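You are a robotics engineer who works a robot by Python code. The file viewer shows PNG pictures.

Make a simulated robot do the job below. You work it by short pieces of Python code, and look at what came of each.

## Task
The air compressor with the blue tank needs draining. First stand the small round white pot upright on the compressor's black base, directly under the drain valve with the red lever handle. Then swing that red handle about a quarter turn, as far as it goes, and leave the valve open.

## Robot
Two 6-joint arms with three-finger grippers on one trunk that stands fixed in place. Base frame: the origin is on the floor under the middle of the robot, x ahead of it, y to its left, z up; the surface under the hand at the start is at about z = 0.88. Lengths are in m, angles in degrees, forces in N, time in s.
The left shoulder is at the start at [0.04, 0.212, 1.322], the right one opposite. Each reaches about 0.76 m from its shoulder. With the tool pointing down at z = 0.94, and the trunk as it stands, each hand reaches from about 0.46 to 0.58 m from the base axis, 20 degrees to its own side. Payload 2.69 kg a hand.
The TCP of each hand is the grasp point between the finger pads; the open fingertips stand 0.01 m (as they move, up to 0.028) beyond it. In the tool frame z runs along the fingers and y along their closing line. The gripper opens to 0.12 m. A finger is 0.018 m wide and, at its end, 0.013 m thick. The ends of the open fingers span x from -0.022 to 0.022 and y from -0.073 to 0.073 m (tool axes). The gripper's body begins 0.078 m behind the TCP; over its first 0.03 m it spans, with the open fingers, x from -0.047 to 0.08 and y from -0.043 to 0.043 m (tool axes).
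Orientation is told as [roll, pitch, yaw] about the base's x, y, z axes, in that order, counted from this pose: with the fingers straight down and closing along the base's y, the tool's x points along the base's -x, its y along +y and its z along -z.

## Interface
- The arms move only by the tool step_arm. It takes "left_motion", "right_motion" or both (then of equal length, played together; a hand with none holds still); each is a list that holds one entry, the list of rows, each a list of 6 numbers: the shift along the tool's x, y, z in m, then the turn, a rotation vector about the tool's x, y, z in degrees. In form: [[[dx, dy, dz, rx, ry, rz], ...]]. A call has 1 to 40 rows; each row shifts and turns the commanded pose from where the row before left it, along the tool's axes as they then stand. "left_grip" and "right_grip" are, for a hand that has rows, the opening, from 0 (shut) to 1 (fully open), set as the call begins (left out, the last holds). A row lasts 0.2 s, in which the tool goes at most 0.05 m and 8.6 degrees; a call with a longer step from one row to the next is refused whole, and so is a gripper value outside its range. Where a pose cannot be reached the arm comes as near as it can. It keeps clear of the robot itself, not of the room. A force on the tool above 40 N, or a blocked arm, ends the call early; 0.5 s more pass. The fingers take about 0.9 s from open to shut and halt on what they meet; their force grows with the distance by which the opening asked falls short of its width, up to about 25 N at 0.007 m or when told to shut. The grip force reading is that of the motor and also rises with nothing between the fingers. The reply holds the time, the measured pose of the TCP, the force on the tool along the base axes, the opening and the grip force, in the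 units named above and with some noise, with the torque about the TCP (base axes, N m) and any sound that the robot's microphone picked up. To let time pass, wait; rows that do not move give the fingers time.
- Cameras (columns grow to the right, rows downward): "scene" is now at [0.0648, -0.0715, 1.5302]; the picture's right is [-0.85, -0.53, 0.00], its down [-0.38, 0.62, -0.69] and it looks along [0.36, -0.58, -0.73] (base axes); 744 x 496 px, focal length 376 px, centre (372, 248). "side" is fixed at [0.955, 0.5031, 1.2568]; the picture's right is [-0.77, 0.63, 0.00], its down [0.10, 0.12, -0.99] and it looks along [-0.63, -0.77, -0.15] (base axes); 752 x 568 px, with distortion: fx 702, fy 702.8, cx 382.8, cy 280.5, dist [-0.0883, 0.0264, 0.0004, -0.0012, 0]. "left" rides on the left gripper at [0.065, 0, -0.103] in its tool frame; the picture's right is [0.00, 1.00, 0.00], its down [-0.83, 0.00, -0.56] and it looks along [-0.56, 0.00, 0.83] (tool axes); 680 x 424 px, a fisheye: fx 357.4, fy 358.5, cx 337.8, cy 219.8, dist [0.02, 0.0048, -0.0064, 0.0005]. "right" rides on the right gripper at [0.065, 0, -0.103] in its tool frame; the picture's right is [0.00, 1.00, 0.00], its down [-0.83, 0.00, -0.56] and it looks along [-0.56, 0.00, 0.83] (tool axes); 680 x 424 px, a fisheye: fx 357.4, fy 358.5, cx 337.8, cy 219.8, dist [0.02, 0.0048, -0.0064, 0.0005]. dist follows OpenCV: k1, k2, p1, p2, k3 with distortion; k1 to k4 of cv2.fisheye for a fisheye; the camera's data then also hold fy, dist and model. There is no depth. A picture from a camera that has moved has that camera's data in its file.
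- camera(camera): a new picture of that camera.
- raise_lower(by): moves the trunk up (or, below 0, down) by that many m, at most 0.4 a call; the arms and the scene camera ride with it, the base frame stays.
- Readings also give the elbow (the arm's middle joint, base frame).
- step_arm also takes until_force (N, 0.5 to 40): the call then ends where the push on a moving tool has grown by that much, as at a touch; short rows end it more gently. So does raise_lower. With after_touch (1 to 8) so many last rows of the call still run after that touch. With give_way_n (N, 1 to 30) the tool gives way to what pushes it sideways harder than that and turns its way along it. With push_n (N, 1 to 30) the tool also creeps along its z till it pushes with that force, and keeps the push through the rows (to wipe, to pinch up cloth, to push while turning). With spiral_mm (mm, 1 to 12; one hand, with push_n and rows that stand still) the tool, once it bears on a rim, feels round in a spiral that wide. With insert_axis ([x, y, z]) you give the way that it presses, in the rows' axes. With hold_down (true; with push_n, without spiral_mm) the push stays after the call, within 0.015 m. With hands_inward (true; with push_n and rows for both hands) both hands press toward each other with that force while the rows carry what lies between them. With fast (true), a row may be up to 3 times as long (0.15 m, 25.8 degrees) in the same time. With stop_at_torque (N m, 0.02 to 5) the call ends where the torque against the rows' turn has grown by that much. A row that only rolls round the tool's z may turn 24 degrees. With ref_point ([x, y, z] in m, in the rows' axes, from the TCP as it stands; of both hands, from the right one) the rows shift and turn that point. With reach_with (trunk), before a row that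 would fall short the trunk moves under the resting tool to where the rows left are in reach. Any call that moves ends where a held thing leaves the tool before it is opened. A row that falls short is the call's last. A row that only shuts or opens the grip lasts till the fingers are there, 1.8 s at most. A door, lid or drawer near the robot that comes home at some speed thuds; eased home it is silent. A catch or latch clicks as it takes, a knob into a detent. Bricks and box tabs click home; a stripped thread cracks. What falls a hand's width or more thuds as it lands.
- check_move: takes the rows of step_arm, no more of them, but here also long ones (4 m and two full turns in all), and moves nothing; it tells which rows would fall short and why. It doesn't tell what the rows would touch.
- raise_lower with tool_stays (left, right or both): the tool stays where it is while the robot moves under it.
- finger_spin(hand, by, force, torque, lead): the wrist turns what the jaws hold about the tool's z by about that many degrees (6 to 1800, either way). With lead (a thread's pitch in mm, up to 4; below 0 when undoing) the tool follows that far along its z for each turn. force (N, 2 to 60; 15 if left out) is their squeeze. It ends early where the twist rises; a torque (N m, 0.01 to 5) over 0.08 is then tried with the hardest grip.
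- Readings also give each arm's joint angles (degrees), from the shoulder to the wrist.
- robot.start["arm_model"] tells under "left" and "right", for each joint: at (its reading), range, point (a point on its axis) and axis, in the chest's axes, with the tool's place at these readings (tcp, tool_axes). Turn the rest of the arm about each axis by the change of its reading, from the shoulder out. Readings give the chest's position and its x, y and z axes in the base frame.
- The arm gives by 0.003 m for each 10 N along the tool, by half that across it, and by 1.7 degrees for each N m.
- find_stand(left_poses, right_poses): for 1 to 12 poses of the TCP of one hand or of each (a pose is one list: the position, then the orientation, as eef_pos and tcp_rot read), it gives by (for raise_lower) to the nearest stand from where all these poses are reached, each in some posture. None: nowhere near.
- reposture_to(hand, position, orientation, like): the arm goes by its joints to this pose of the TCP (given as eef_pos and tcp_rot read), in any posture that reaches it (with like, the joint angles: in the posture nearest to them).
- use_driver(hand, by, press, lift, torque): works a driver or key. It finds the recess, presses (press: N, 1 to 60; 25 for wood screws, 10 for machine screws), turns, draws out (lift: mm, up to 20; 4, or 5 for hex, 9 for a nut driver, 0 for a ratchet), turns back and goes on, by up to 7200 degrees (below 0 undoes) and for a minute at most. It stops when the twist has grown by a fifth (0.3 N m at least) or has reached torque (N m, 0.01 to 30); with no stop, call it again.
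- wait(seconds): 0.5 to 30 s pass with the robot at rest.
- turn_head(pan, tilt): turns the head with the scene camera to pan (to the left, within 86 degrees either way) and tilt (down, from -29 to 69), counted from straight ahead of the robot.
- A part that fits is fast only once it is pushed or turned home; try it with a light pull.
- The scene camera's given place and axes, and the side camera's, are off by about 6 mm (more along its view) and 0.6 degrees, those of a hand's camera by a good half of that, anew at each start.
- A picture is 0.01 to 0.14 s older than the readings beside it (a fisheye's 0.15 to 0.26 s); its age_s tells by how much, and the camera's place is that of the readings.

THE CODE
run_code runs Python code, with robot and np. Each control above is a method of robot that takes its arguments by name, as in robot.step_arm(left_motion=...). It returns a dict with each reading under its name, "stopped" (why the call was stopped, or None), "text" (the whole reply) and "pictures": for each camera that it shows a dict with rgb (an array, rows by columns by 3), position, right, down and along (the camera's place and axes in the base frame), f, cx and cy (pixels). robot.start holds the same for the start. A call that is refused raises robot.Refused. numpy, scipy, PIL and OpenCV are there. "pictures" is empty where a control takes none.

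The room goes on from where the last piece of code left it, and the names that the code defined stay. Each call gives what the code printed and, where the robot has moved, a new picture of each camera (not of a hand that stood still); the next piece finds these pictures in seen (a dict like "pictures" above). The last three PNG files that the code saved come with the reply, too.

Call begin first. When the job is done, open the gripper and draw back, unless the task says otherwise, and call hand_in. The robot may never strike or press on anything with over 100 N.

Request:
begin()

```text
The code runs in /workdir/runs/start0.
time_s: 0.0
left_eef_pos: [0.5522, 0.2119, 1.2533]
left_tcp_rot: [0.0, 0.0, 0.0]
left_force: [0.1, -1.0, -0.4]
left_ft_torque: [0.02, 0.0, -0.01]
left_grip_width: 0.1199
left_grasp_force: 0.0
left_joint angles: [99.6, 0.0, 0.0, 15.5, 0.0, -115.2, 0.0]
left_elbow: [0.3227, 0.2129, 1.3976]
right_eef_pos: [0.2561, -0.3772, 1.2537]
right_tcp_rot: [0.0, 0.1, 0.0]
right_force: [0.4, 0.0, 0.2]
right_ft_torque: [0.01, -0.03, -0.01]
right_grip_width: 0.1198
right_grasp_force: 0.0
right_joint angles: [13.2, 121.2, 0.0, 121.3, -56.6, 86.1, -153.5]
right_elbow: [0.0319, -0.4644, 1.4754]
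trunk travel left (down, up): [-0.448, 0.049]
chest position: [-0.0006, -0.0003, 1.3221]
chest axes: [[1.0, 0.0, -0.0002], [0.0, 1.0, 0.0001], [0.0002, -0.0001, 1.0]]
head pan, tilt: [-58.0, 46.6]
at 0 s; pictures: scene, right, left, side
```

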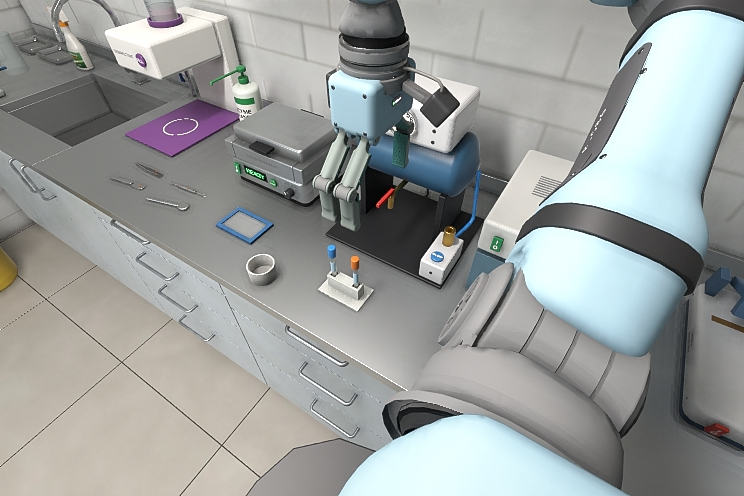

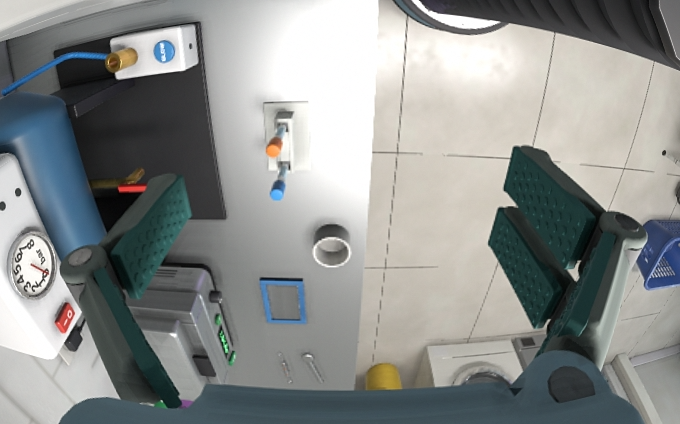

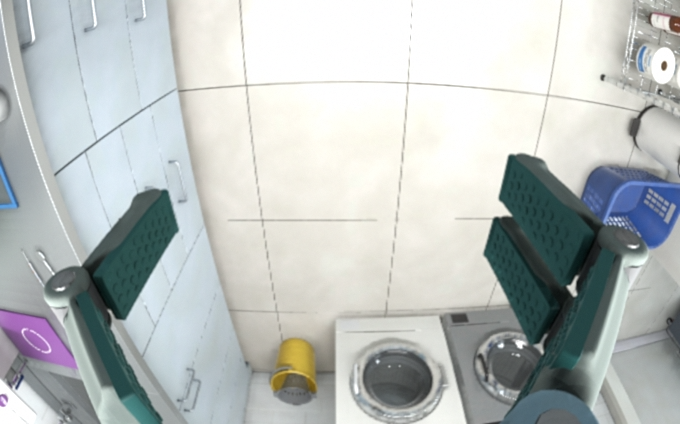

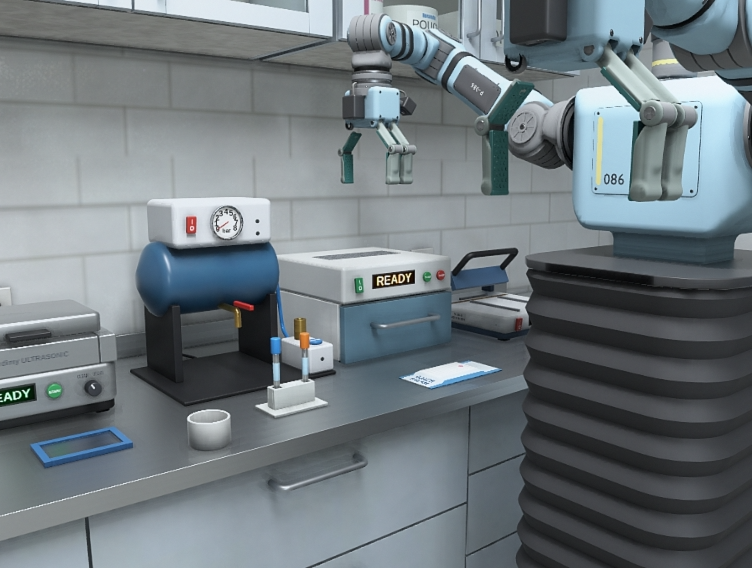

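```python
import numpy as np, cv2, json
from PIL import Image
s=robot.start
for k,v in s.items():
    if k not in('pictures','text'): print(k,v)
for k,p in s['pictures'].items():
    print(k,{a:b for a,b in p.items() if a!='rgb'})
def crop(p,box,sc,name):
    im=Image.fromarray(p['rgb']).crop(box); im=im.resize((int(im.width*sc),int(im.height*sc)),Image.LANCZOS); im.save(name)
P0=s['pictures']
crop(P0['side'],(120,180,360,460),4,'a.png')
crop(P0['scene'],(230,120,500,330),4,'b.png')
crop(P0['right'],(0,0,380,300),3,'c.png')
```

```text
stopped None
time_s 0.0
left_eef_pos [0.5522, 0.2119, 1.2533]
left_tcp_rot [0.0, 0.0, 0.0]
left_force [0.1, -1.0, -0.4]
left_ft_torque [0.02, 0.0, -0.01]
left_grip_width 0.1199
left_grasp_force 0.0
left_joint angles [99.6, 0.0, 0.0, 15.5, 0.0, -115.2, 0.0]
left_elbow [0.3227, 0.2129, 1.3976]
right_eef_pos [0.2561, -0.3772, 1.2537]
right_tcp_rot [0.0, 0.1, 0.0]
right_force [0.4, 0.0, 0.2]
right_ft_torque [0.01, -0.03, -0.01]
right_grip_width 0.1198
right_grasp_force 0.0
right_joint angles [13.2, 121.2, 0.0, 121.3, -56.6, 86.1, -153.5]
right_elbow [0.0319, -0.4644, 1.4754]
trunk travel left (down, up) [-0.448, 0.049]
chest position [-0.0006, -0.0003, 1.3221]
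chest axes [[1.0, 0.0, -0.0002], [0.0, 1.0, 0.0001], [0.0002, -0.0001, 1.0]]
head pan, tilt [-58.0, 46.6]
arm_model {'left': {'at': [99.59, 0.0, 0.0, 15.55, 0.0, -115.17, 0.0], 'range': [[-66.0, 170.0], [-23.0, 147.0], [0.0, 0.0], [2.0, 144.0], [-164.0, 164.0], [-115.0, 115.0], [-172.0, 172.0]], 'point': [[0.0398, 0.1475, 0.0001], [0.0398, 0.2122, 0.0001], [0.1265, 0.2122, 0.0147], [0.3242, 0.2122, 0.0763], [0.4051, 0.2122, 0.0837], [0.5522, 0.2122, 0.1527], [0.5522, 0.2122, 0.0977]], 'axis': [[0.0, -1.0, 0.0001], [-0.1667, 0.0001, 0.986], [0.0, 0.0, 0.0], [0.0, -1.0, 0.0001], [-0.9052, -0.0001, -0.4249], [0.0, -1.0, 0.0001], [0.0004, 0.0001, 1.0]], 'slides': [False, False, False, False, False, False, False], 'tcp': [0.5521, 0.2122, -0.0677], 'tool_axes': [[-1.0, 0.0, 0.0004], [0.0, 1.0, -0.0001], [-0.0004, -0.0001, -1.0]]}, 'right': {'at': [13.17, 121.18, 0.0, 121.31, -56.61, 86.14, -153.54], 'range': [[-66.0, 170.0], [-23.0, 147.0], [0.0, 0.0], [2.0, 144.0], [-164.0, 164.0], [-115.0, 115.0], [-172.0, 172.0]], 'point': [[0.0398, -0.1472, 0.0001], [0.0398, -0.2119, 0.0001], [0.0294, -0.2871, 0.0445], [0.0322, -0.4627, 0.1542], [0.1117, -0.4489, 0.1643], [0.2567, -0.3767, 0.1534], [0.2568, -0.3767, 0.0984]], 'axis': [[0.0, -1.0, 0.0001], [-0.9737, 0.0, -0.228], [0.0, 0.0, 0.0], [-0.1951, 0.5178, 0.833], [0.8932, 0.4446, -0.0672], [-0.4456, 0.8952, -0.0002], [0.0003, -0.0001, -1.0]], 'slides': [False, False, False, False, False, False, False], 'tcp': [0.2568, -0.3767, -0.067], 'tool_axes': [[-1.0, -0.0001, -0.0003], [-0.0001, 1.0, -0.0001], [0.0003, -0.0001, -1.0]]}}
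scene {'position': array([ 0.0648, -0.0715,  1.5302]), 'right': array([-8.484e-01, -5.294e-01,  1.000e-04]), 'down': array([-0.3849,  0.6168, -0.6866]), 'along': array([ 0.3634, -0.5826, -0.727 ]), 'f': 376.3, 'cx': 372.0, 'cy': 248.0, 'age_s': 0.048}
right {'position': array([ 0.1927, -0.3774,  1.3589]), 'right': array([-5.8e-03,  1.0e+00, -2.0e-04]), 'down': array([0.8305, 0.0049, 0.557 ]), 'along': array([ 0.557 ,  0.0031, -0.8305]), 'f': 357.4, 'cx': 337.8, 'cy': 219.8, 'fy': 358.5, 'dist': array([ 0.02  ,  0.0048, -0.0064,  0.0005]), 'model': 'fisheye', 'age_s': 0.191}
left {'position': array([0.4876, 0.2119, 1.357 ]), 'right': array([0.0048, 1.    , 0.001 ]), 'down': array([ 0.8325, -0.0045,  0.5541]), 'along': array([ 0.5541, -0.0018, -0.8325]), 'f': 357.4, 'cx': 337.8, 'cy': 219.8, 'fy': 358.5, 'dist': array([ 0.02  ,  0.0048, -0.0064,  0.0005]), 'model': 'fisheye', 'age_s': 0.188}
side {'position': array([0.955 , 0.5031, 1.2568]), 'right': array([-0.7747,  0.6323,  0.    ]), 'down': array([ 0.0954,  0.1168, -0.9886]), 'along': array([-0.6251, -0.7658, -0.1508]), 'f': 702.0, 'cx': 382.8, 'cy': 280.5, 'fy': 702.8, 'dist': array([-0.0883,  0.0264,  0.0004, -0.0012,  0.    ]), 'model': 'radial', 'age_s': 0.029}
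at 0 s; pictures: a.png, b.png, c.png
```

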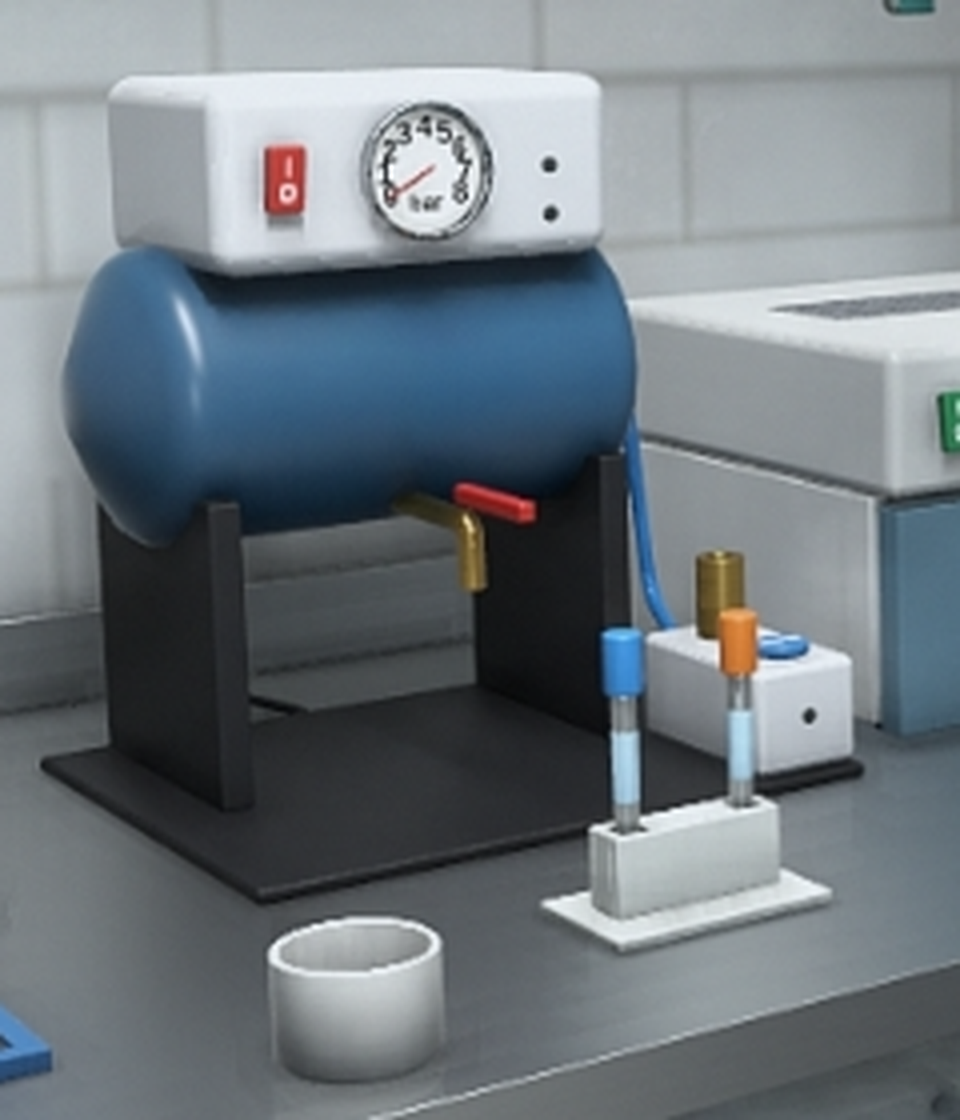

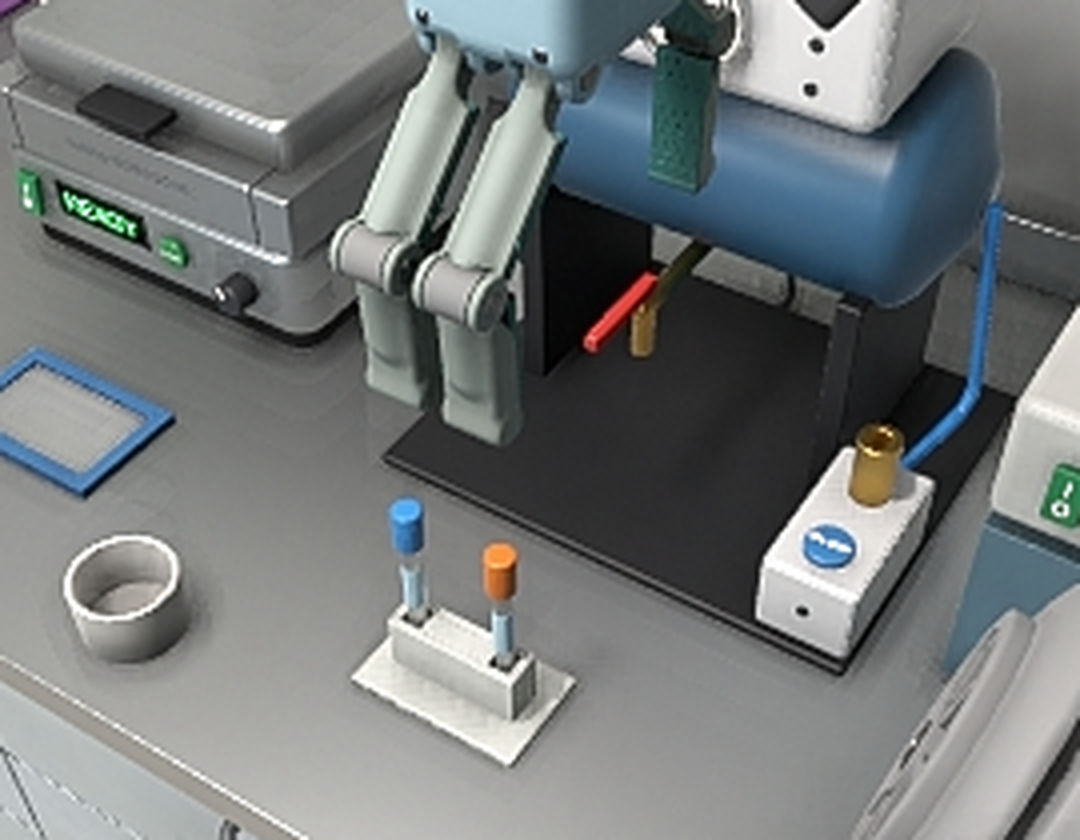

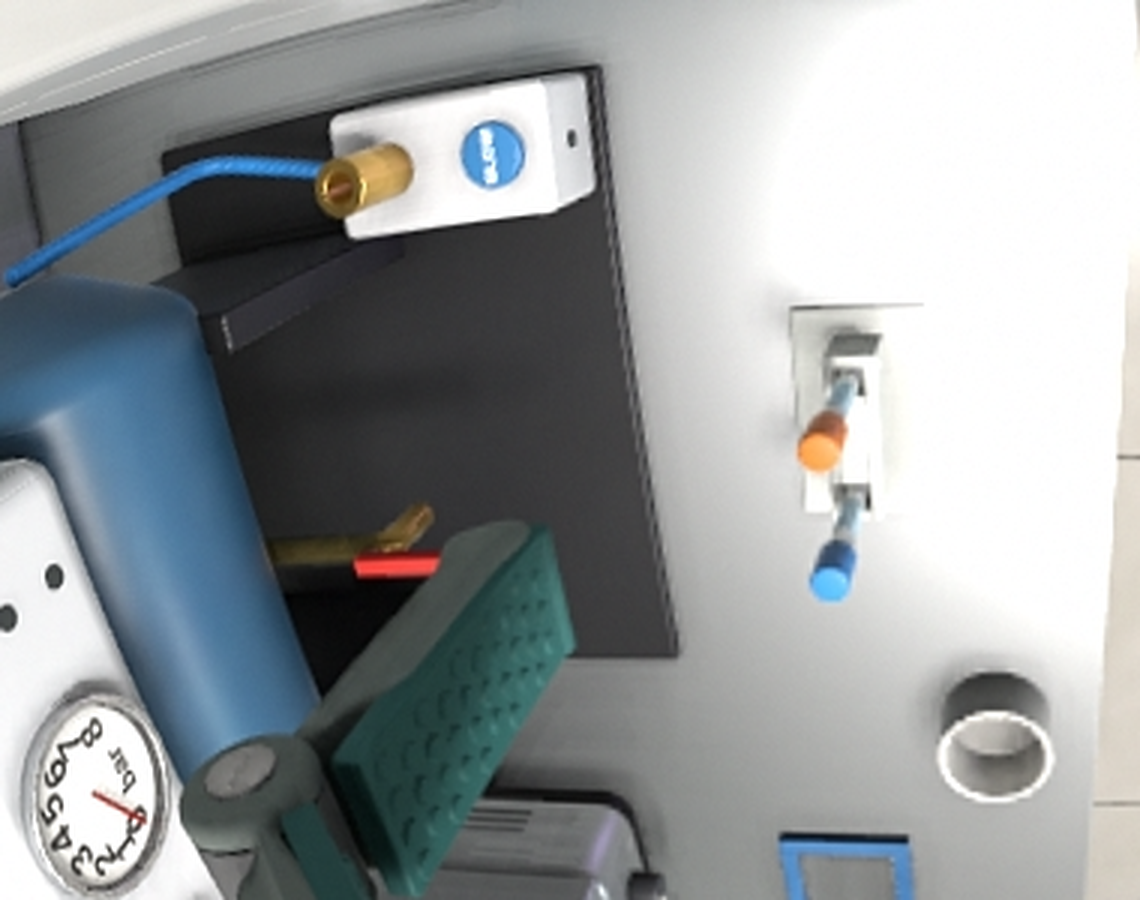

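```python
from scipy.spatial.transform import Rotation as Rot
np.set_printoptions(precision=4,suppress=True)
def Kof(p): return np.array([[p['f'],0,p['cx']],[0,p.get('fy',p['f']),p['cy']],[0,0,1.]])
def ray(p,u,v):
    m=p.get('model'); pt=np.array([[[u,v]]],float)
    if m=='fisheye':
        x=(u-p['cx'])/p['f']; y=(v-p['cy'])/p['fy']; td=np.hypot(x,y); k=p['dist']; t=td
        for _ in range(20):
            t=td/(1+k[0]*t**2+k[1]*t**4+k[2]*t**6+k[3]*t**8)
        c=np.array([np.sin(t)*x/max(td,1e-9),np.sin(t)*y/max(td,1e-9),np.cos(t)])
    elif m=='radial':
        x,y=cv2.undistortPoints(pt,Kof(p),np.array(p['dist']))[0,0]; c=np.array([x,y,1])
    else:
        c=np.array([(u-p['cx'])/p['f'],(v-p['cy'])/p['f'],1])
    d=c[0]*np.array(p['right'])+c[1]*np.array(p['down'])+c[2]*np.array(p['along'])
    return np.array(p['position']),d/np.linalg.norm(d)
def proj(p,X):
    X=np.atleast_2d(X)-np.array(p['position']); c=np.stack([X@p['right'],X@p['down'],X@p['along']],1)
    m=p.get('model')
    if m=='fisheye':
        r=np.hypot(c[:,0],c[:,1]); t=np.arctan2(r,c[:,2]); k=p['dist']; td=t*(1+k[0]*t**2+k[1]*t**4+k[2]*t**6+k[3]*t**8)
        return np.stack([p['cx']+p['f']*td*c[:,0]/np.maximum(r,1e-9),p['cy']+p['fy']*td*c[:,1]/np.maximum(r,1e-9)],1)
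    if m=='radial':
        return cv2.projectPoints(c.reshape(-1,1,3),np.zeros(3),np.zeros(3),Kof(p),np.array(p['dist']))[0].reshape(-1,2)
    return np.stack([p['cx']+p['f']*c[:,0]/c[:,2],p['cy']+p['f']*c[:,1]/c[:,2]],1)
def tri(obs):
    A=np.zeros((3,3));b=np.zeros(3);R=[]
    for p,u,v in obs:
        o,d=ray(p,u,v);M=np.eye(3)-np.outer(d,d);A+=M;b+=M@o;R.append((o,M))
    X=np.linalg.solve(A,b)
    return X,[round(float(np.linalg.norm(M@(X-o))),4) for o,M in R]
def onz(p,u,v,z):
    o,d=ray(p,u,v); return o+d*(z-o[2])/d[2]
S=lambda u,v:(P0['side'],120+u/4-.5,180+v/4-.5)
C=lambda u,v:(P0['scene'],230+u/4-.5,120+v/4-.5)
H=lambda u,v:(P0['right'],u/3-.5,v/3-.5)
print('pot rim',tri([S(355,946),C(124,577),H(996,757)]))
print('spout tip',tri([S(474,588),C(641,352),H(421,513)]))
print('handle root',tri([S(462,488),C(652,279),H(356,565)]))
print('handle tip',tri([S(530,509),C(591,345)]))
print('blue cap',tri([S(622,633),C(406,508),H(831,582)]))
print('orange cap',tri([S(738,613),C(499,553),H(819,452)]))
print('base corner front left',tri([S(260,892),C(385,457),H(677,655)]))
print('base corner front right',tri([S(863,765),C(843,664),H(600,68)]))
print('brass',tri([S(719,555),C(879,438),H(338,189)]))
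print('gauge',tri([S(432,170),H(95,793)]))
for z in(0.88,):
  print(onz(*H(677,655),z),onz(*C(385,457),z),onz(*S(260,892),z))
print(robot.start['text'])
```

```text
pot rim (array([ 0.5471, -0.3889,  0.92  ]), [0.0024, 0.0048, 0.0036])
spout tip (array([ 0.3701, -0.6323,  0.9827]), [0.0014, 0.0029, 0.002])
handle root (array([ 0.3701, -0.6405,  1.0278]), [0.0013, 0.0032, 0.0023])
handle tip (array([ 0.369 , -0.5801,  1.0269]), [0.0016, 0.0016])
blue cap (array([ 0.3978, -0.4515,  1.    ]), [0.0021, 0.0049, 0.0037])
orange cap (array([ 0.3432, -0.4512,  1.0003]), [0.002, 0.0046, 0.0034])
base corner front left (array([ 0.5079, -0.5641,  0.8849]), [0.0015, 0.0043, 0.0033])
base corner front right (array([ 0.2026, -0.5628,  0.886 ]), [0.0024, 0.0067, 0.0051])
brass (array([ 0.2305, -0.6431,  0.9777]), [0.0009, 0.0034, 0.0027])
gauge (array([ 0.3687, -0.6632,  1.171 ]), [0.0011, 0.0011])
[ 0.5111 -0.5625  0.88  ] [ 0.5121 -0.5732  0.88  ] [ 0.5039 -0.5736  0.88  ]
time_s: 0.0
left_eef_pos: [0.5522, 0.2119, 1.2533]
left_tcp_rot: [0.0, 0.0, 0.0]
left_force: [0.1, -1.0, -0.4]
left_ft_torque: [0.02, 0.0, -0.01]
left_grip_width: 0.1199
left_grasp_force: 0.0
left_joint angles: [99.6, 0.0, 0.0, 15.5, 0.0, -115.2, 0.0]
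left_elbow: [0.3227, 0.2129, 1.3976]
right_eef_pos: [0.2561, -0.3772, 1.2537]
right_tcp_rot: [0.0, 0.1, 0.0]
right_force: [0.4, 0.0, 0.2]
right_ft_torque: [0.01, -0.03, -0.01]
right_grip_width: 0.1198
right_grasp_force: 0.0
right_joint angles: [13.2, 121.2, 0.0, 121.3, -56.6, 86.1, -153.5]
right_elbow: [0.0319, -0.4644, 1.4754]
trunk travel left (down, up): [-0.448, 0.049]
chest position: [-0.0006, -0.0003, 1.3221]
chest axes: [[1.0, 0.0, -0.0002], [0.0, 1.0, 0.0001], [0.0002, -0.0001, 1.0]]
head pan, tilt: [-58.0, 46.6]
at 0 s; pictures: none, as the robot has not moved
```

```python
R0=np.diag([-1.,1,-1])
def Rof(rpy): return Rot.from_euler('xyz',rpy,degrees=True).as_matrix()@R0
def rpyof(R): return Rot.from_matrix(R@R0).as_euler('xyz',degrees=True)
def Rdir(az,a,roll=0):
    az,a=np.radians([az,a]); z=np.array([np.cos(a)*np.cos(az),np.cos(a)*np.sin(az),-np.sin(a)]); x=np.array([np.sin(a)*np.cos(az),np.sin(a)*np.sin(az),np.cos(a)])
    return np.stack([x,np.cross(z,x),z],1)@Rot.from_euler('z',roll,degrees=True).as_matrix()
AM=s['arm_model']['right']
def fk(q,cz=1.3221):
    R=np.eye(3);t=np.zeros(3);pts=[]
    for i in range(7):
        P=np.array(AM['point'][i]);pts.append(R@P+t)
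        ax=np.array(AM['axis'][i])
        if np.linalg.norm(ax)<.5: continue
        Ri=Rot.from_rotvec(ax/np.linalg.norm(ax)*np.radians(q[i]-AM['at'][i])).as_matrix()
        t=R@(P-Ri@P)+t;R=R@Ri
    off=np.array([-0.0006,-0.0003,cz])
    return R@np.array(AM['tcp'])+t+off,R@np.array(AM['tool_axes']).T,np.array(pts)+off
from scipy.optimize import least_squares
lo=np.array([r[0] for r in AM['range']]);hi=np.array([r[1] for r in AM['range']]);idx=[0,1,3,4,5,6]
def ik(p,R,q0,cz=1.3221):
    def full(x):
        q=np.zeros(7);q[idx]=x;return q
    def f(x):
        pp,RR,_=fk(full(x),cz);return np.r_[(pp-p)*1000,np.degrees(Rot.from_matrix(RR@R.T).as_rotvec())*3]
    r=least_squares(f,np.clip(np.array(q0)[idx],lo[idx]+.1,hi[idx]-.1),bounds=(lo[idx],hi[idx]),max_nfev=60)
    return full(r.x),np.linalg.norm(r.fun)
def ikall(p,R,cz,n=14):
    rng=np.random.default_rng(0);out=[]
    for _ in range(n):
        q,e=ik(p,R,lo+(hi-lo)*rng.random(7),cz)
        if e<2 and all(np.abs(q-o).max()>3 for o in out): out.append(q)
    return out
print(fk(AM['at']))
crop(P0['side'],(320,0,450,200),6,'a.png')
crop(P0['scene'],(300,0,480,240),5,'b.png')
crop(P0['side'],(460,0,720,220),4,'c.png')
# pot size
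for u,v in[(938,757),(1054,757),(996,712),(996,801)]: print(onz(*H(u,v),0.92))
for cz in(1.32,1.2,1.1):
  for az,a in[(-58,25),(-125,25),(-90,45)]:
    for roll in(0,180):
      for q in ikall(np.array([.37,-.632,.917]),Rdir(az,a,roll),cz,8): print(cz,az,a,roll,q.round(0),fk(q,cz)[2][3])
```

```text
(array([ 0.2562, -0.377 ,  1.2551]), array([[-1.    , -0.0001,  0.0003],
       [-0.0001,  1.    , -0.0001],
       [-0.0003, -0.0001, -1.    ]]), array([[ 0.0392, -0.1475,  1.3222],
       [ 0.0392, -0.2122,  1.3222],
       [ 0.0288, -0.2874,  1.3666],
       [ 0.0316, -0.463 ,  1.4763],
       [ 0.1111, -0.4492,  1.4864],
       [ 0.2561, -0.377 ,  1.4755],
       [ 0.2562, -0.377 ,  1.4205]]))
[ 0.5481 -0.4159  0.92  ]
[ 0.5476 -0.3548  0.92  ]
[ 0.5184 -0.3852  0.92  ]
[ 0.5785 -0.3855  0.92  ]
1.32 -58 25 0 [ -5.  41.   0.  75. -28. -45. -91.] [ 0.0478 -0.4039  1.0968]
1.32 -58 25 180 [ -5.  41.   0.  75. -28. -45.  89.] [ 0.0477 -0.404   1.0968]
1.32 -90 45 0 [  21.   37.    0.   59.  -10.  -75. -100.] [ 0.1496 -0.3887  1.1118]
1.32 -90 45 180 [ 21.  37.   0.  59. -10. -75.  80.] [ 0.1495 -0.3887  1.1118]
1.2 -58 25 0 [-16.  64.   0. 100.  -6. -65. -89.] [ 0.0313 -0.4754  1.0683]
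1.2 -58 25 180 [-16.  64.   0. 100.  -6. -65.  91.] [ 0.0313 -0.4755  1.0684]
1.2 -58 25 180 [-65. 116.   0. 100.   7. -64. 155.] [ 0.1676 -0.4755  1.2299]
1.2 -90 45 0 [  22.   47.    0.   81.    0.  -96. -106.] [ 0.139  -0.4283  1.0268]
1.2 -90 45 0 [ -64.  132.    0.   81. -107.   47.  134.] [ 0.2293 -0.4285  1.2619]
1.2 -90 45 180 [ 22.  48.   0.  81.   0. -96.  74.] [ 0.139  -0.4284  1.0269]
1.2 -90 45 180 [-64. 132.   0.  81.  74. -47. 134.] [ 0.2293 -0.4284  1.2618]
1.2 -90 45 180 [ -64.  132.    0.   81. -107.   47.  -46.] [ 0.2292 -0.4285  1.2619]
1.1 -125 25 0 [ 59.  31.   0.  38. 129. 104.  85.] [ 0.2692 -0.3627  0.9943]
1.1 -125 25 0 [  59.   31.    0.   38.  -51. -104.  -95.] [ 0.2693 -0.3626  0.9946]
1.1 -125 25 180 [  59.   31.    0.   38.  -51. -104.   85.] [ 0.2693 -0.3627  0.9946]
1.1 -90 45 0 [  32.   53.    0.   88.    3. -110. -114.] [ 0.1572 -0.4459  0.9653]
1.1 -90 45 0 [ -42.  127.    0.   88. -105.   61.  120.] [ 0.1775 -0.446   1.2137]
1.1 -90 45 0 [-42. 127.   0.  88.  75. -61. -60.] [ 0.1777 -0.4459  1.2137]
1.1 -90 45 180 [  32.   53.    0.   88.    3. -110.   66.] [ 0.1572 -0.446   0.9654]
1.1 -90 45 180 [ -42.  127.    0.   88. -105.   61.  -60.] [ 0.1774 -0.4461  1.2137]
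at 0 s; pictures: a.png, b.png, c.png
```

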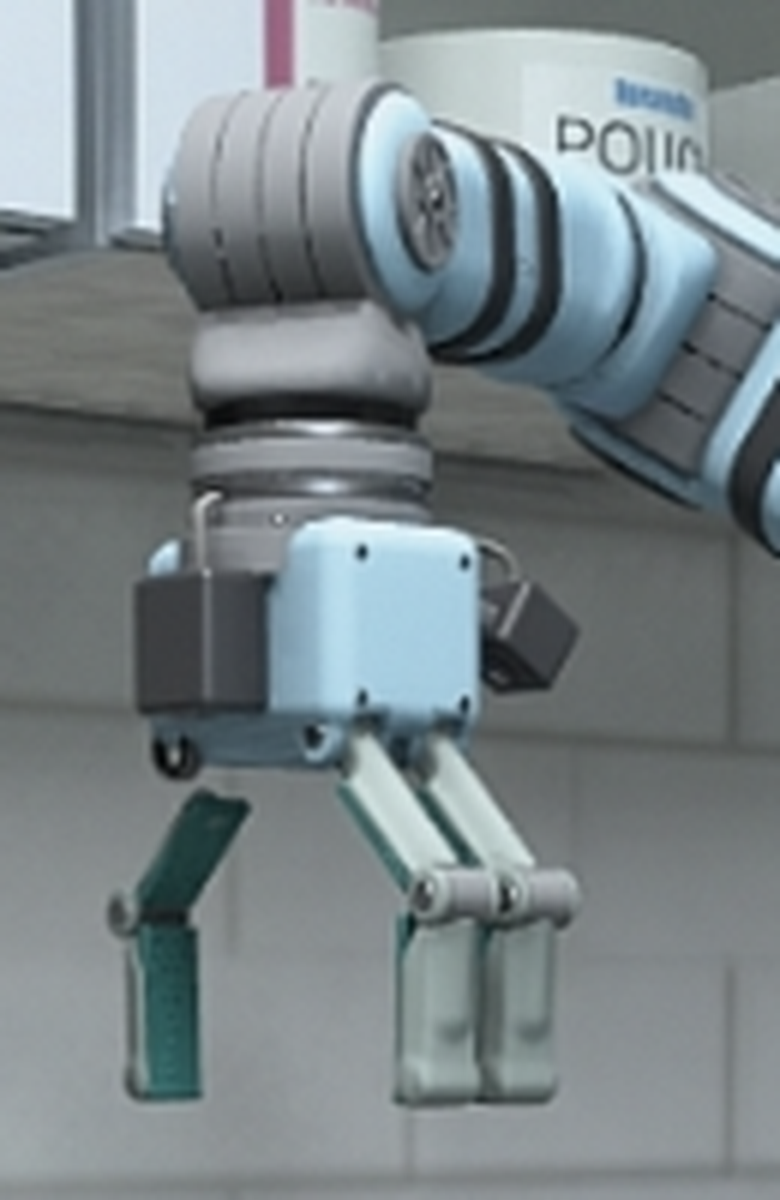

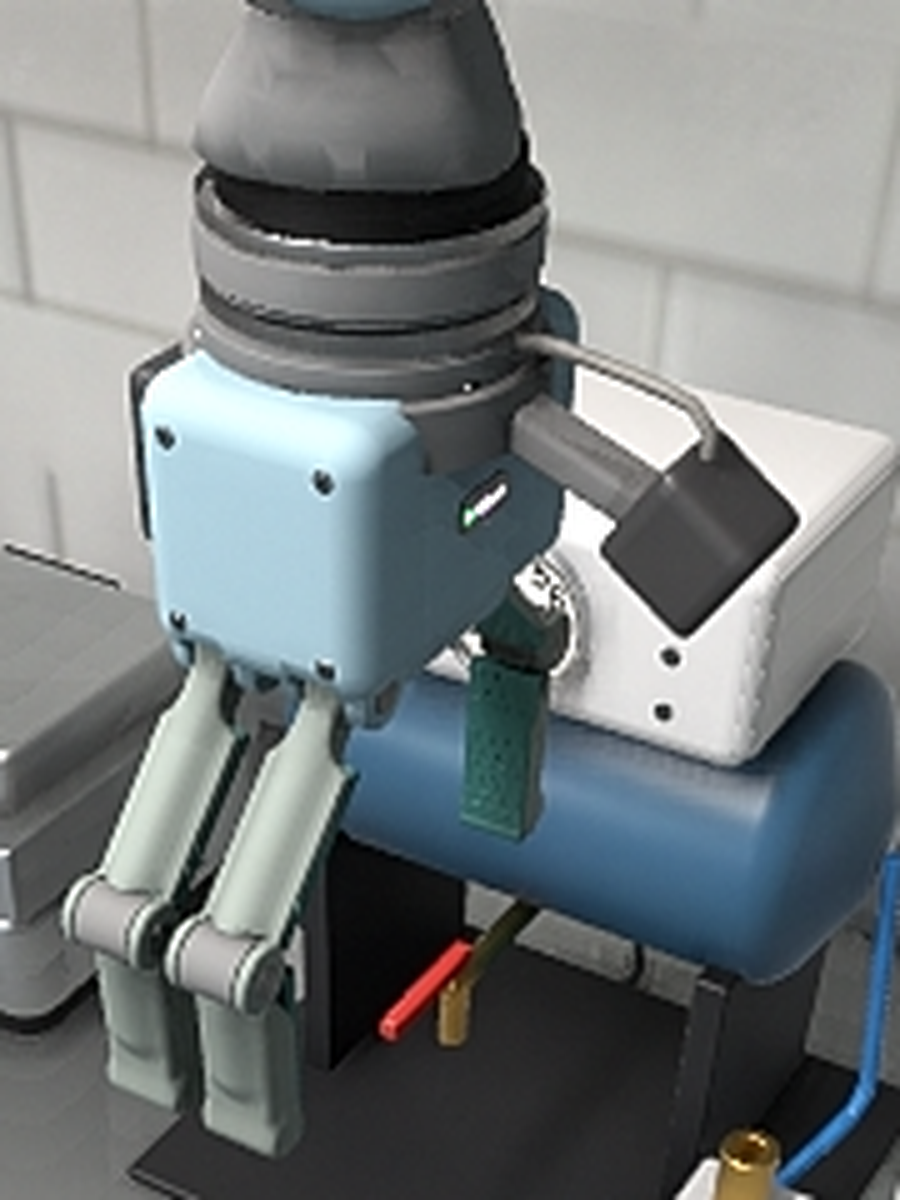

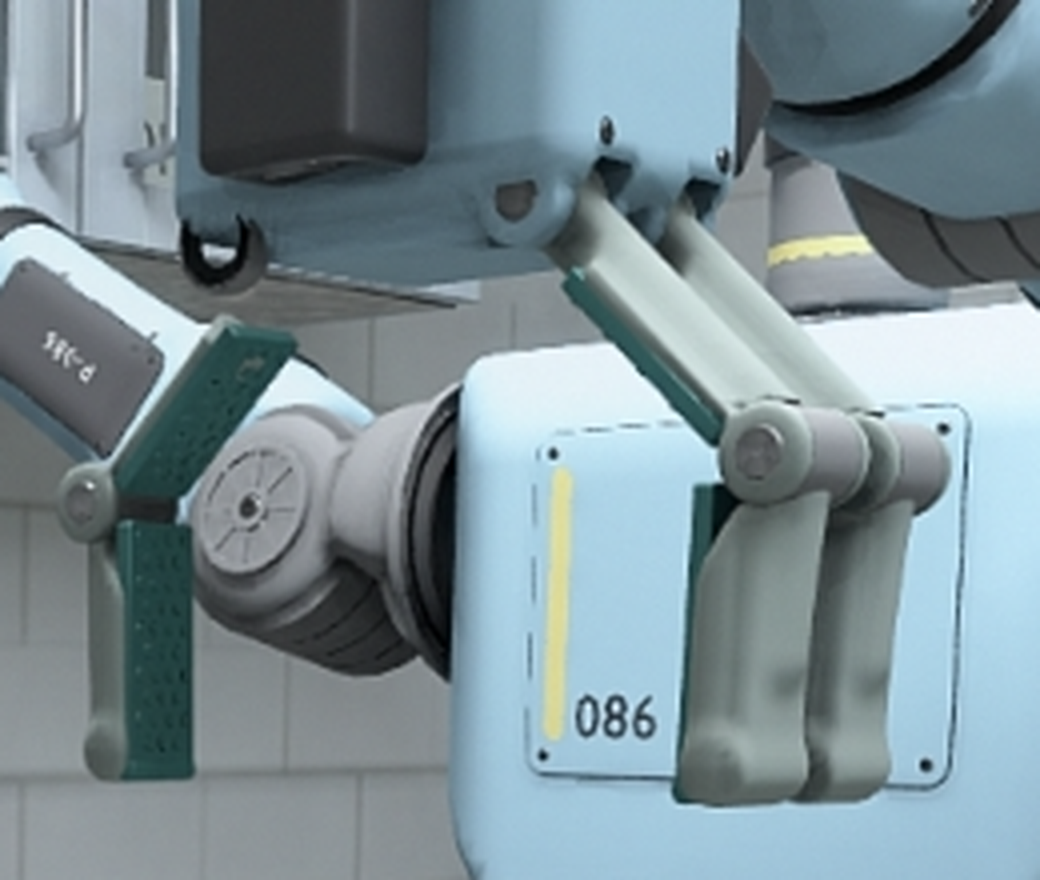

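```python
qs=np.array(s['right_joint angles'])
pv=np.array([.37,-.46,1.15]);Rv=Rdir(-58,20)
for q in ikall(pv,Rv,1.3221,20):
    print(q.round(0),fk(q)[2][3])
    for t in np.linspace(0,1,7):
        p,R,pts=fk(qs+(q-qs)*t);print('   ',p.round(3),'z',R[:,2].round(2),'wrist',pts[5].round(3),'elb',pts[3].round(3))
for az in(-15,-30,-45,-58):
  for q in ikall(np.array([.548,-.386,.912]),Rdir(az,25),1.3221,10): print(az,q.round(0),fk(q)[2][3],fk(q)[2][5])
def rows_to(p0,Ra,p1,Rb,step=0.02,dang=5,nmin=1):
    rv=Rot.from_matrix(Ra.T@Rb).as_rotvec()
    n=int(max(nmin,np.ceil(np.linalg.norm(p1-p0)/step),np.ceil(np.degrees(np.linalg.norm(rv))/dang)))
    rows=[];R=Ra.copy();dR=Rot.from_rotvec(rv/n).as_matrix()
    for i in range(n):
        rows.append([float(x) for x in np.r_[R.T@(p1-p0)/n,np.degrees(rv/n)]]);R=R@dR
    return rows
r=robot.check_move(right_motion=[rows_to(np.array(s['right_eef_pos']),Rof(s['right_tcp_rot']),pv,Rv,.03,6)]);print(r['text'])
```

```text
[ -52.  147.    0.  137. -146.   92.  171.] [ 0.2505 -0.3719  1.4509]
    [ 0.256 -0.377  1.255] z [ 0.  0. -1.] wrist [ 0.256 -0.377  1.476] elb [ 0.031 -0.463  1.476]
    [ 0.255 -0.43   1.23 ] z [-0.1  -0.31 -0.94] wrist [ 0.276 -0.361  1.438] elb [ 0.06  -0.451  1.493]
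    [ 0.26  -0.474  1.22 ] z [-0.13 -0.58 -0.8 ] wrist [ 0.289 -0.345  1.396] elb [ 0.095 -0.437  1.504]
    [ 0.278 -0.502  1.217] z [-0.08 -0.78 -0.62] wrist [ 0.294 -0.33   1.353] elb [ 0.133 -0.423  1.505]
    [ 0.307 -0.511  1.209] z [ 0.07 -0.89 -0.45] wrist [ 0.291 -0.315  1.308] elb [ 0.174 -0.407  1.497]
    [ 0.341 -0.497  1.188] z [ 0.28 -0.89 -0.35] wrist [ 0.279 -0.3    1.266] elb [ 0.214 -0.39   1.479]
    [ 0.37  -0.461  1.15 ] z [ 0.5  -0.79 -0.35] wrist [ 0.258 -0.287  1.226] elb [ 0.25  -0.372  1.451]
[   5.   32.    0.  137.  -29. -103. -131.] [ 0.0903 -0.3658  1.0762]
    [ 0.256 -0.377  1.255] z [ 0.  0. -1.] wrist [ 0.256 -0.377  1.476] elb [ 0.031 -0.463  1.476]
    [ 0.346 -0.271  1.254] z [ 0.37  0.53 -0.76] wrist [ 0.265 -0.388  1.422] elb [ 0.049 -0.494  1.408]
    [ 0.409 -0.22   1.327] z [ 0.63  0.75 -0.19] wrist [ 0.271 -0.385  1.37 ] elb [ 0.065 -0.505  1.334]
    [ 0.447 -0.261  1.4  ] z [0.79 0.5  0.36] wrist [ 0.273 -0.372  1.321] elb [ 0.078 -0.497  1.259]
    [ 0.457 -0.365  1.399] z [ 0.84 -0.08  0.54] wrist [ 0.272 -0.348  1.28 ] elb [ 0.086 -0.47   1.187]
    [ 0.433 -0.454  1.3  ] z [ 0.75 -0.61  0.24] wrist [ 0.267 -0.318  1.248] elb [ 0.09  -0.425  1.125]
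    [ 0.37 -0.46  1.15] z [ 0.5  -0.8  -0.34] wrist [ 0.26  -0.284  1.225] elb [ 0.09  -0.366  1.076]
[-52. 147.   0. 137.  34. -92.  -9.] [ 0.2505 -0.3719  1.4508]
    [ 0.256 -0.377  1.255] z [ 0.  0. -1.] wrist [ 0.256 -0.377  1.476] elb [ 0.031 -0.463  1.476]
    [ 0.309 -0.283  1.234] z [ 0.15  0.35 -0.92] wrist [ 0.276 -0.361  1.438] elb [ 0.06  -0.451  1.493]
    [ 0.37  -0.228  1.228] z [ 0.37  0.53 -0.76] wrist [ 0.289 -0.345  1.396] elb [ 0.095 -0.437  1.504]
    [ 0.432 -0.234  1.209] z [ 0.62  0.43 -0.65] wrist [ 0.294 -0.33   1.353] elb [ 0.133 -0.423  1.505]
    [ 0.462 -0.297  1.171] z [ 0.78  0.08 -0.62] wrist [ 0.291 -0.315  1.308] elb [ 0.174 -0.407  1.497]
    [ 0.436 -0.387  1.139] z [ 0.72 -0.4  -0.58] wrist [ 0.279 -0.3    1.265] elb [ 0.214 -0.39   1.479]
    [ 0.37  -0.461  1.15 ] z [ 0.5  -0.79 -0.35] wrist [ 0.258 -0.287  1.226] elb [ 0.251 -0.372  1.451]
[  5.  32.   0. 137. 151. 103.  49.] [ 0.0901 -0.3659  1.0762]
    [ 0.256 -0.377  1.255] z [ 0.  0. -1.] wrist [ 0.256 -0.377  1.476] elb [ 0.031 -0.463  1.476]
    [ 0.183 -0.246  1.275] z [-0.37  0.64 -0.67] wrist [ 0.265 -0.388  1.422] elb [ 0.049 -0.494  1.408]
    [ 0.131 -0.216  1.388] z [-0.63  0.77  0.08] wrist [ 0.271 -0.385  1.37 ] elb [ 0.065 -0.505  1.334]
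    [ 0.137 -0.307  1.483] z [-0.62  0.29  0.73] wrist [ 0.273 -0.372  1.321] elb [ 0.078 -0.497  1.259]
    [ 0.203 -0.447  1.465] z [-0.31 -0.45  0.84] wrist [ 0.272 -0.348  1.28 ] elb [ 0.086 -0.47   1.187]
    [ 0.297 -0.522  1.327] z [ 0.13 -0.92  0.36] wrist [ 0.267 -0.318  1.248] elb [ 0.09  -0.425  1.125]
    [ 0.37 -0.46  1.15] z [ 0.5  -0.8  -0.34] wrist [ 0.26  -0.284  1.225] elb [ 0.09  -0.366  1.076]
-15 [  11.   18.    0.   72.   -6.  -21. -153.] [ 0.1219 -0.3032  1.0546] [ 0.3551 -0.3343  1.0052]
-30 [  15.   11.    0.   70.  -38.  -33. -125.] [ 0.1398 -0.2664  1.0508] [ 0.375  -0.2861  1.0052]
-45 [  22.    4.    0.   61.  -57.  -45. -106.] [ 0.1732 -0.2342  1.0609] [ 0.4068 -0.2447  1.0051]
-58 [ 32.   1.   0.  45. -68. -55. -91.] [ 0.2161 -0.2148  1.0868] [ 0.4422 -0.2165  1.0051]
right hand would fall short: row 5, 6, 7, 8, 9, 10, 11, 12, 13, 14, 15, 16, 17, 18, 19, 20, 22, 23 (row 5: joint 6 at its end (1 is at the shoulder); short by 0.003 m and 3.0 degrees; another posture of the arm reaches the last pose; with reach_with the robot looks for a place from which the rows are in reach)
at 0 s; pictures: scene, side
```

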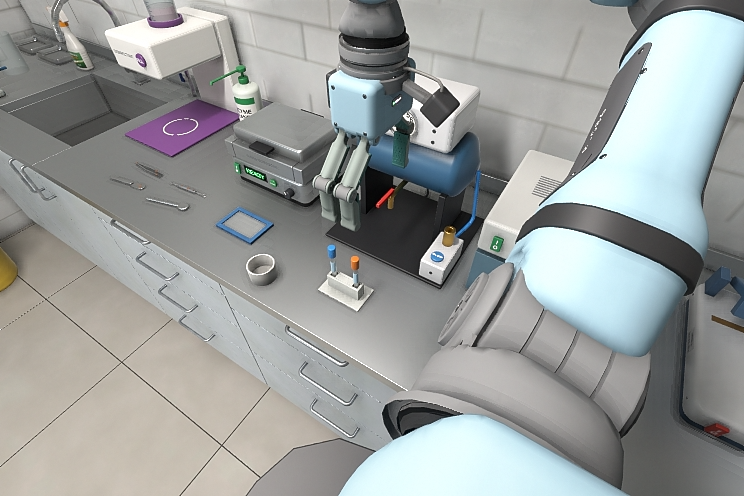

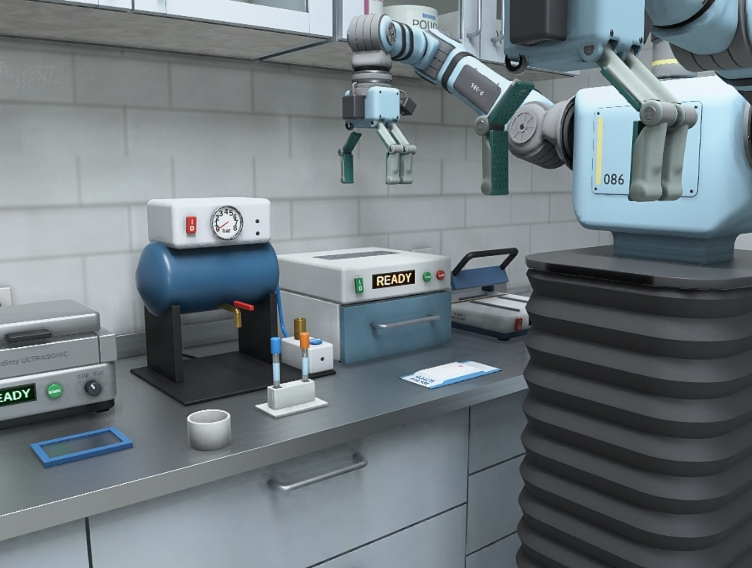

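```python
pv=np.array([.39,-.46,1.14]);Rv=Rdir(-58,20)
q,e=ik(pv,Rv,[5,32,0,137,-29,-103,-131]);print(q,e)
def show(r):
    print({k:r[k] for k in('stopped','time_s','right_eef_pos','right_tcp_rot','right_force','right_ft_torque','right_grip_width','right_grasp_force','right_joint angles','right_elbow','chest position') if k in r})
    for l in r['text'].splitlines():
        if any(w in l.lower() for w in('sound','heard','short','click','thud')): print('  !!',l)
try:
    last=robot.reposture_to(hand='right',position=pv.tolist(),orientation=rpyof(Rv).tolist(),like=q.tolist());print(last['text'])
except robot.Refused as ex: print('refused',ex)
```

```text
[   7.5964   27.6126    0.      131.5331  -31.6067  -98.4607 -132.7599] 2.463780984336178e-13
refused it found no way there; nothing moved
at 0 s; pictures: scene, side
```

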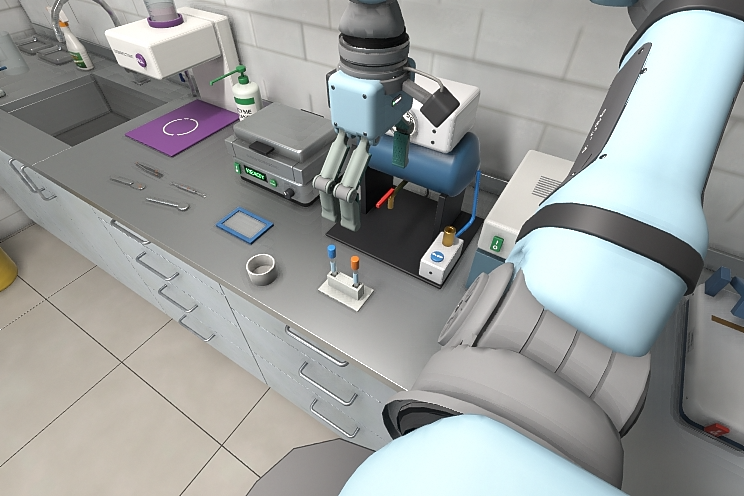

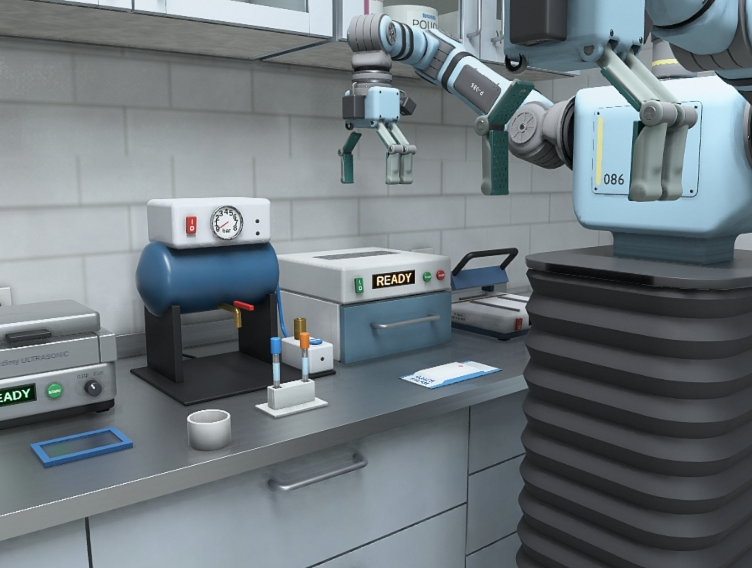

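```python
def ony(p,u,v,y):
    o,d=ray(p,u,v); return o+d*(y-o[1])/d[1]
sd=P0['side']
print('backsplash foot',onz(sd,130,357,.88), onz(*H(40,250),.88))
for yw in(-.9,-.95): print('cab/wall line',ony(sd,100,40,yw),ony(sd,340,72,yw))
for yf in(-.55,-.6,-.65): print('cab front',ony(sd,130,13,yf),ony(sd,333,38,yf))
print('machine',onz(sd,342,364,.88),onz(sd,450,343,.88))
m=onz(sd,342,364,.88);print(ony(sd,342,268,m[1]))
print('edge',onz(sd,200,462,.88),onz(sd,500,381,.88))
r=robot.turn_head(pan=-60,tilt=5);r=robot.camera(camera='scene');Image.fromarray(r['pictures']['scene']['rgb']).save('a.png');Pup=r['pictures']['scene']
r=robot.turn_head(pan=-55,tilt=48)
```

```text
backsplash foot [ 0.4722 -0.924   0.88  ] [ 0.2331 -0.9388  0.88  ]
cab/wall line [ 0.5087 -0.9     1.5139] [-0.058 -0.9    1.499]
cab/wall line [ 0.4928 -0.95    1.523 ] [-0.0941 -0.95    1.5076]
cab front [ 0.5746 -0.55    1.4931] [ 0.2096 -0.55    1.4968]
cab front [ 0.5566 -0.6     1.5044] [ 0.1742 -0.6     1.5082]
cab front [ 0.5385 -0.65    1.5156] [ 0.1388 -0.65    1.5196]
machine [ 0.1566 -0.6041  0.88  ] [-0.1349 -0.5929  0.88  ]
[ 0.1545 -0.6041  1.0735]
edge [ 0.5897 -0.3279  0.88  ] [ 0.0009 -0.3243  0.88  ]
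at 3 s; pictures: scene, side, a.png
```

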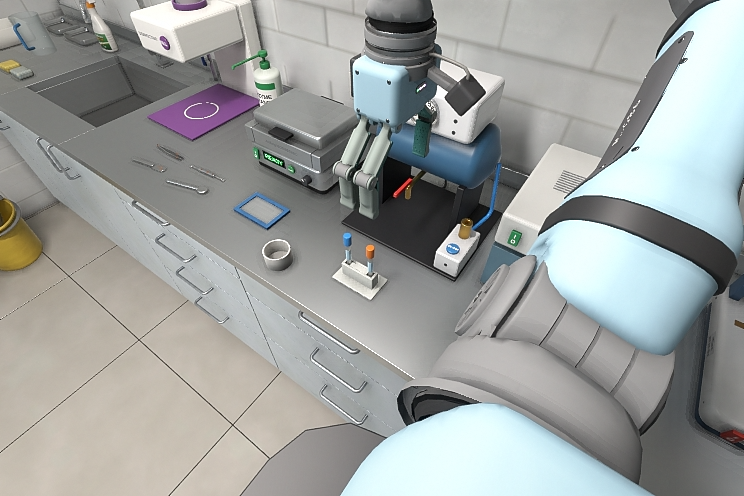

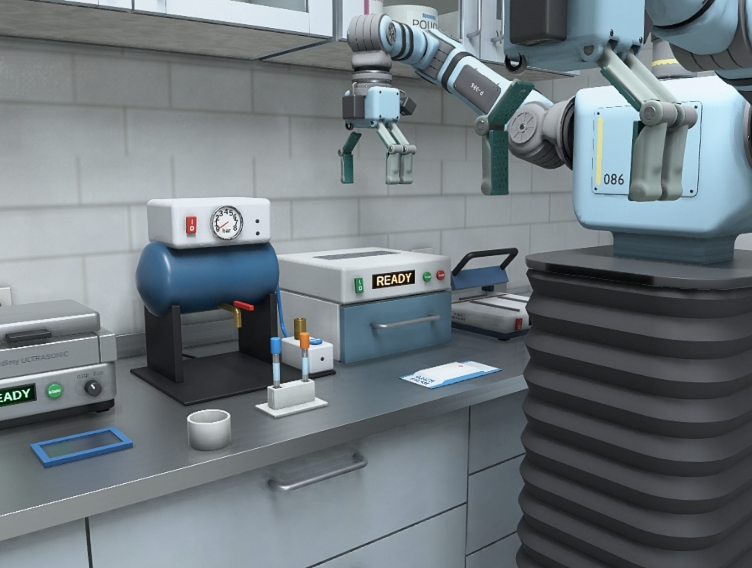

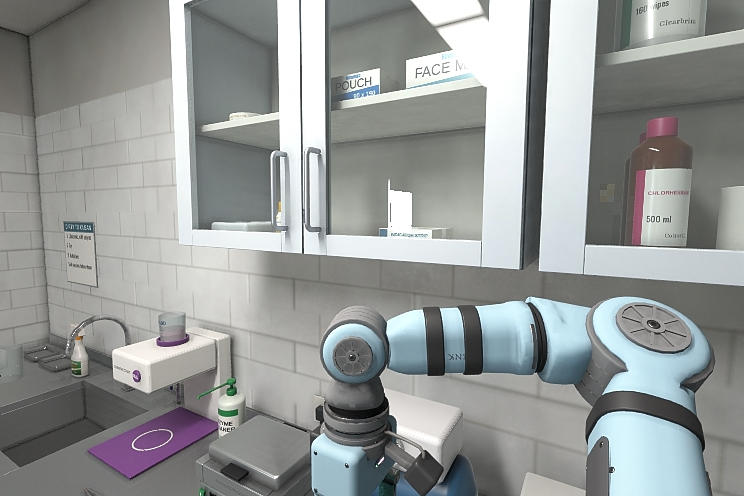

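```python
qt,e=ik(pv,Rv,[5,32,0,137,-29,-103,-131])
for t in(.3,.65,1.0):
    q=qs+(qt-qs)*t;p,R,pts=fk(q)
    print(t,p,q.round(0))
    try:
        last=robot.reposture_to(hand='right',position=p.tolist(),orientation=rpyof(R).tolist(),like=q.tolist());show(last)
        if last['stopped']: break
    except robot.Refused as ex: print('refused',ex);break
```

```text
0.3 [ 0.4041 -0.2302  1.3107] [  12.   93.    0.  124.  -49.   31. -147.]
{'stopped': None, 'time_s': 4.5, 'right_eef_pos': [0.4046, -0.2307, 1.311], 'right_tcp_rot': [69.4, -22.5, -30.8], 'right_force': [0.2, 0.7, 0.0], 'right_ft_torque': [0.01, 0.01, 0.03], 'right_grip_width': 0.1198, 'right_grasp_force': 0.1, 'right_joint angles': [14.2, 90.2, 0.0, 124.5, -54.4, 34.2, -142.2], 'right_elbow': [0.0685, -0.5064, 1.3306], 'chest position': [-0.0005, 0.0, 1.3225]}
0.65 [ 0.4672 -0.364   1.3997] [  10.   60.    0.  128.  -40.  -34. -140.]
refused it found no way there; nothing moved
at 4 s; pictures: scene, right, side
```

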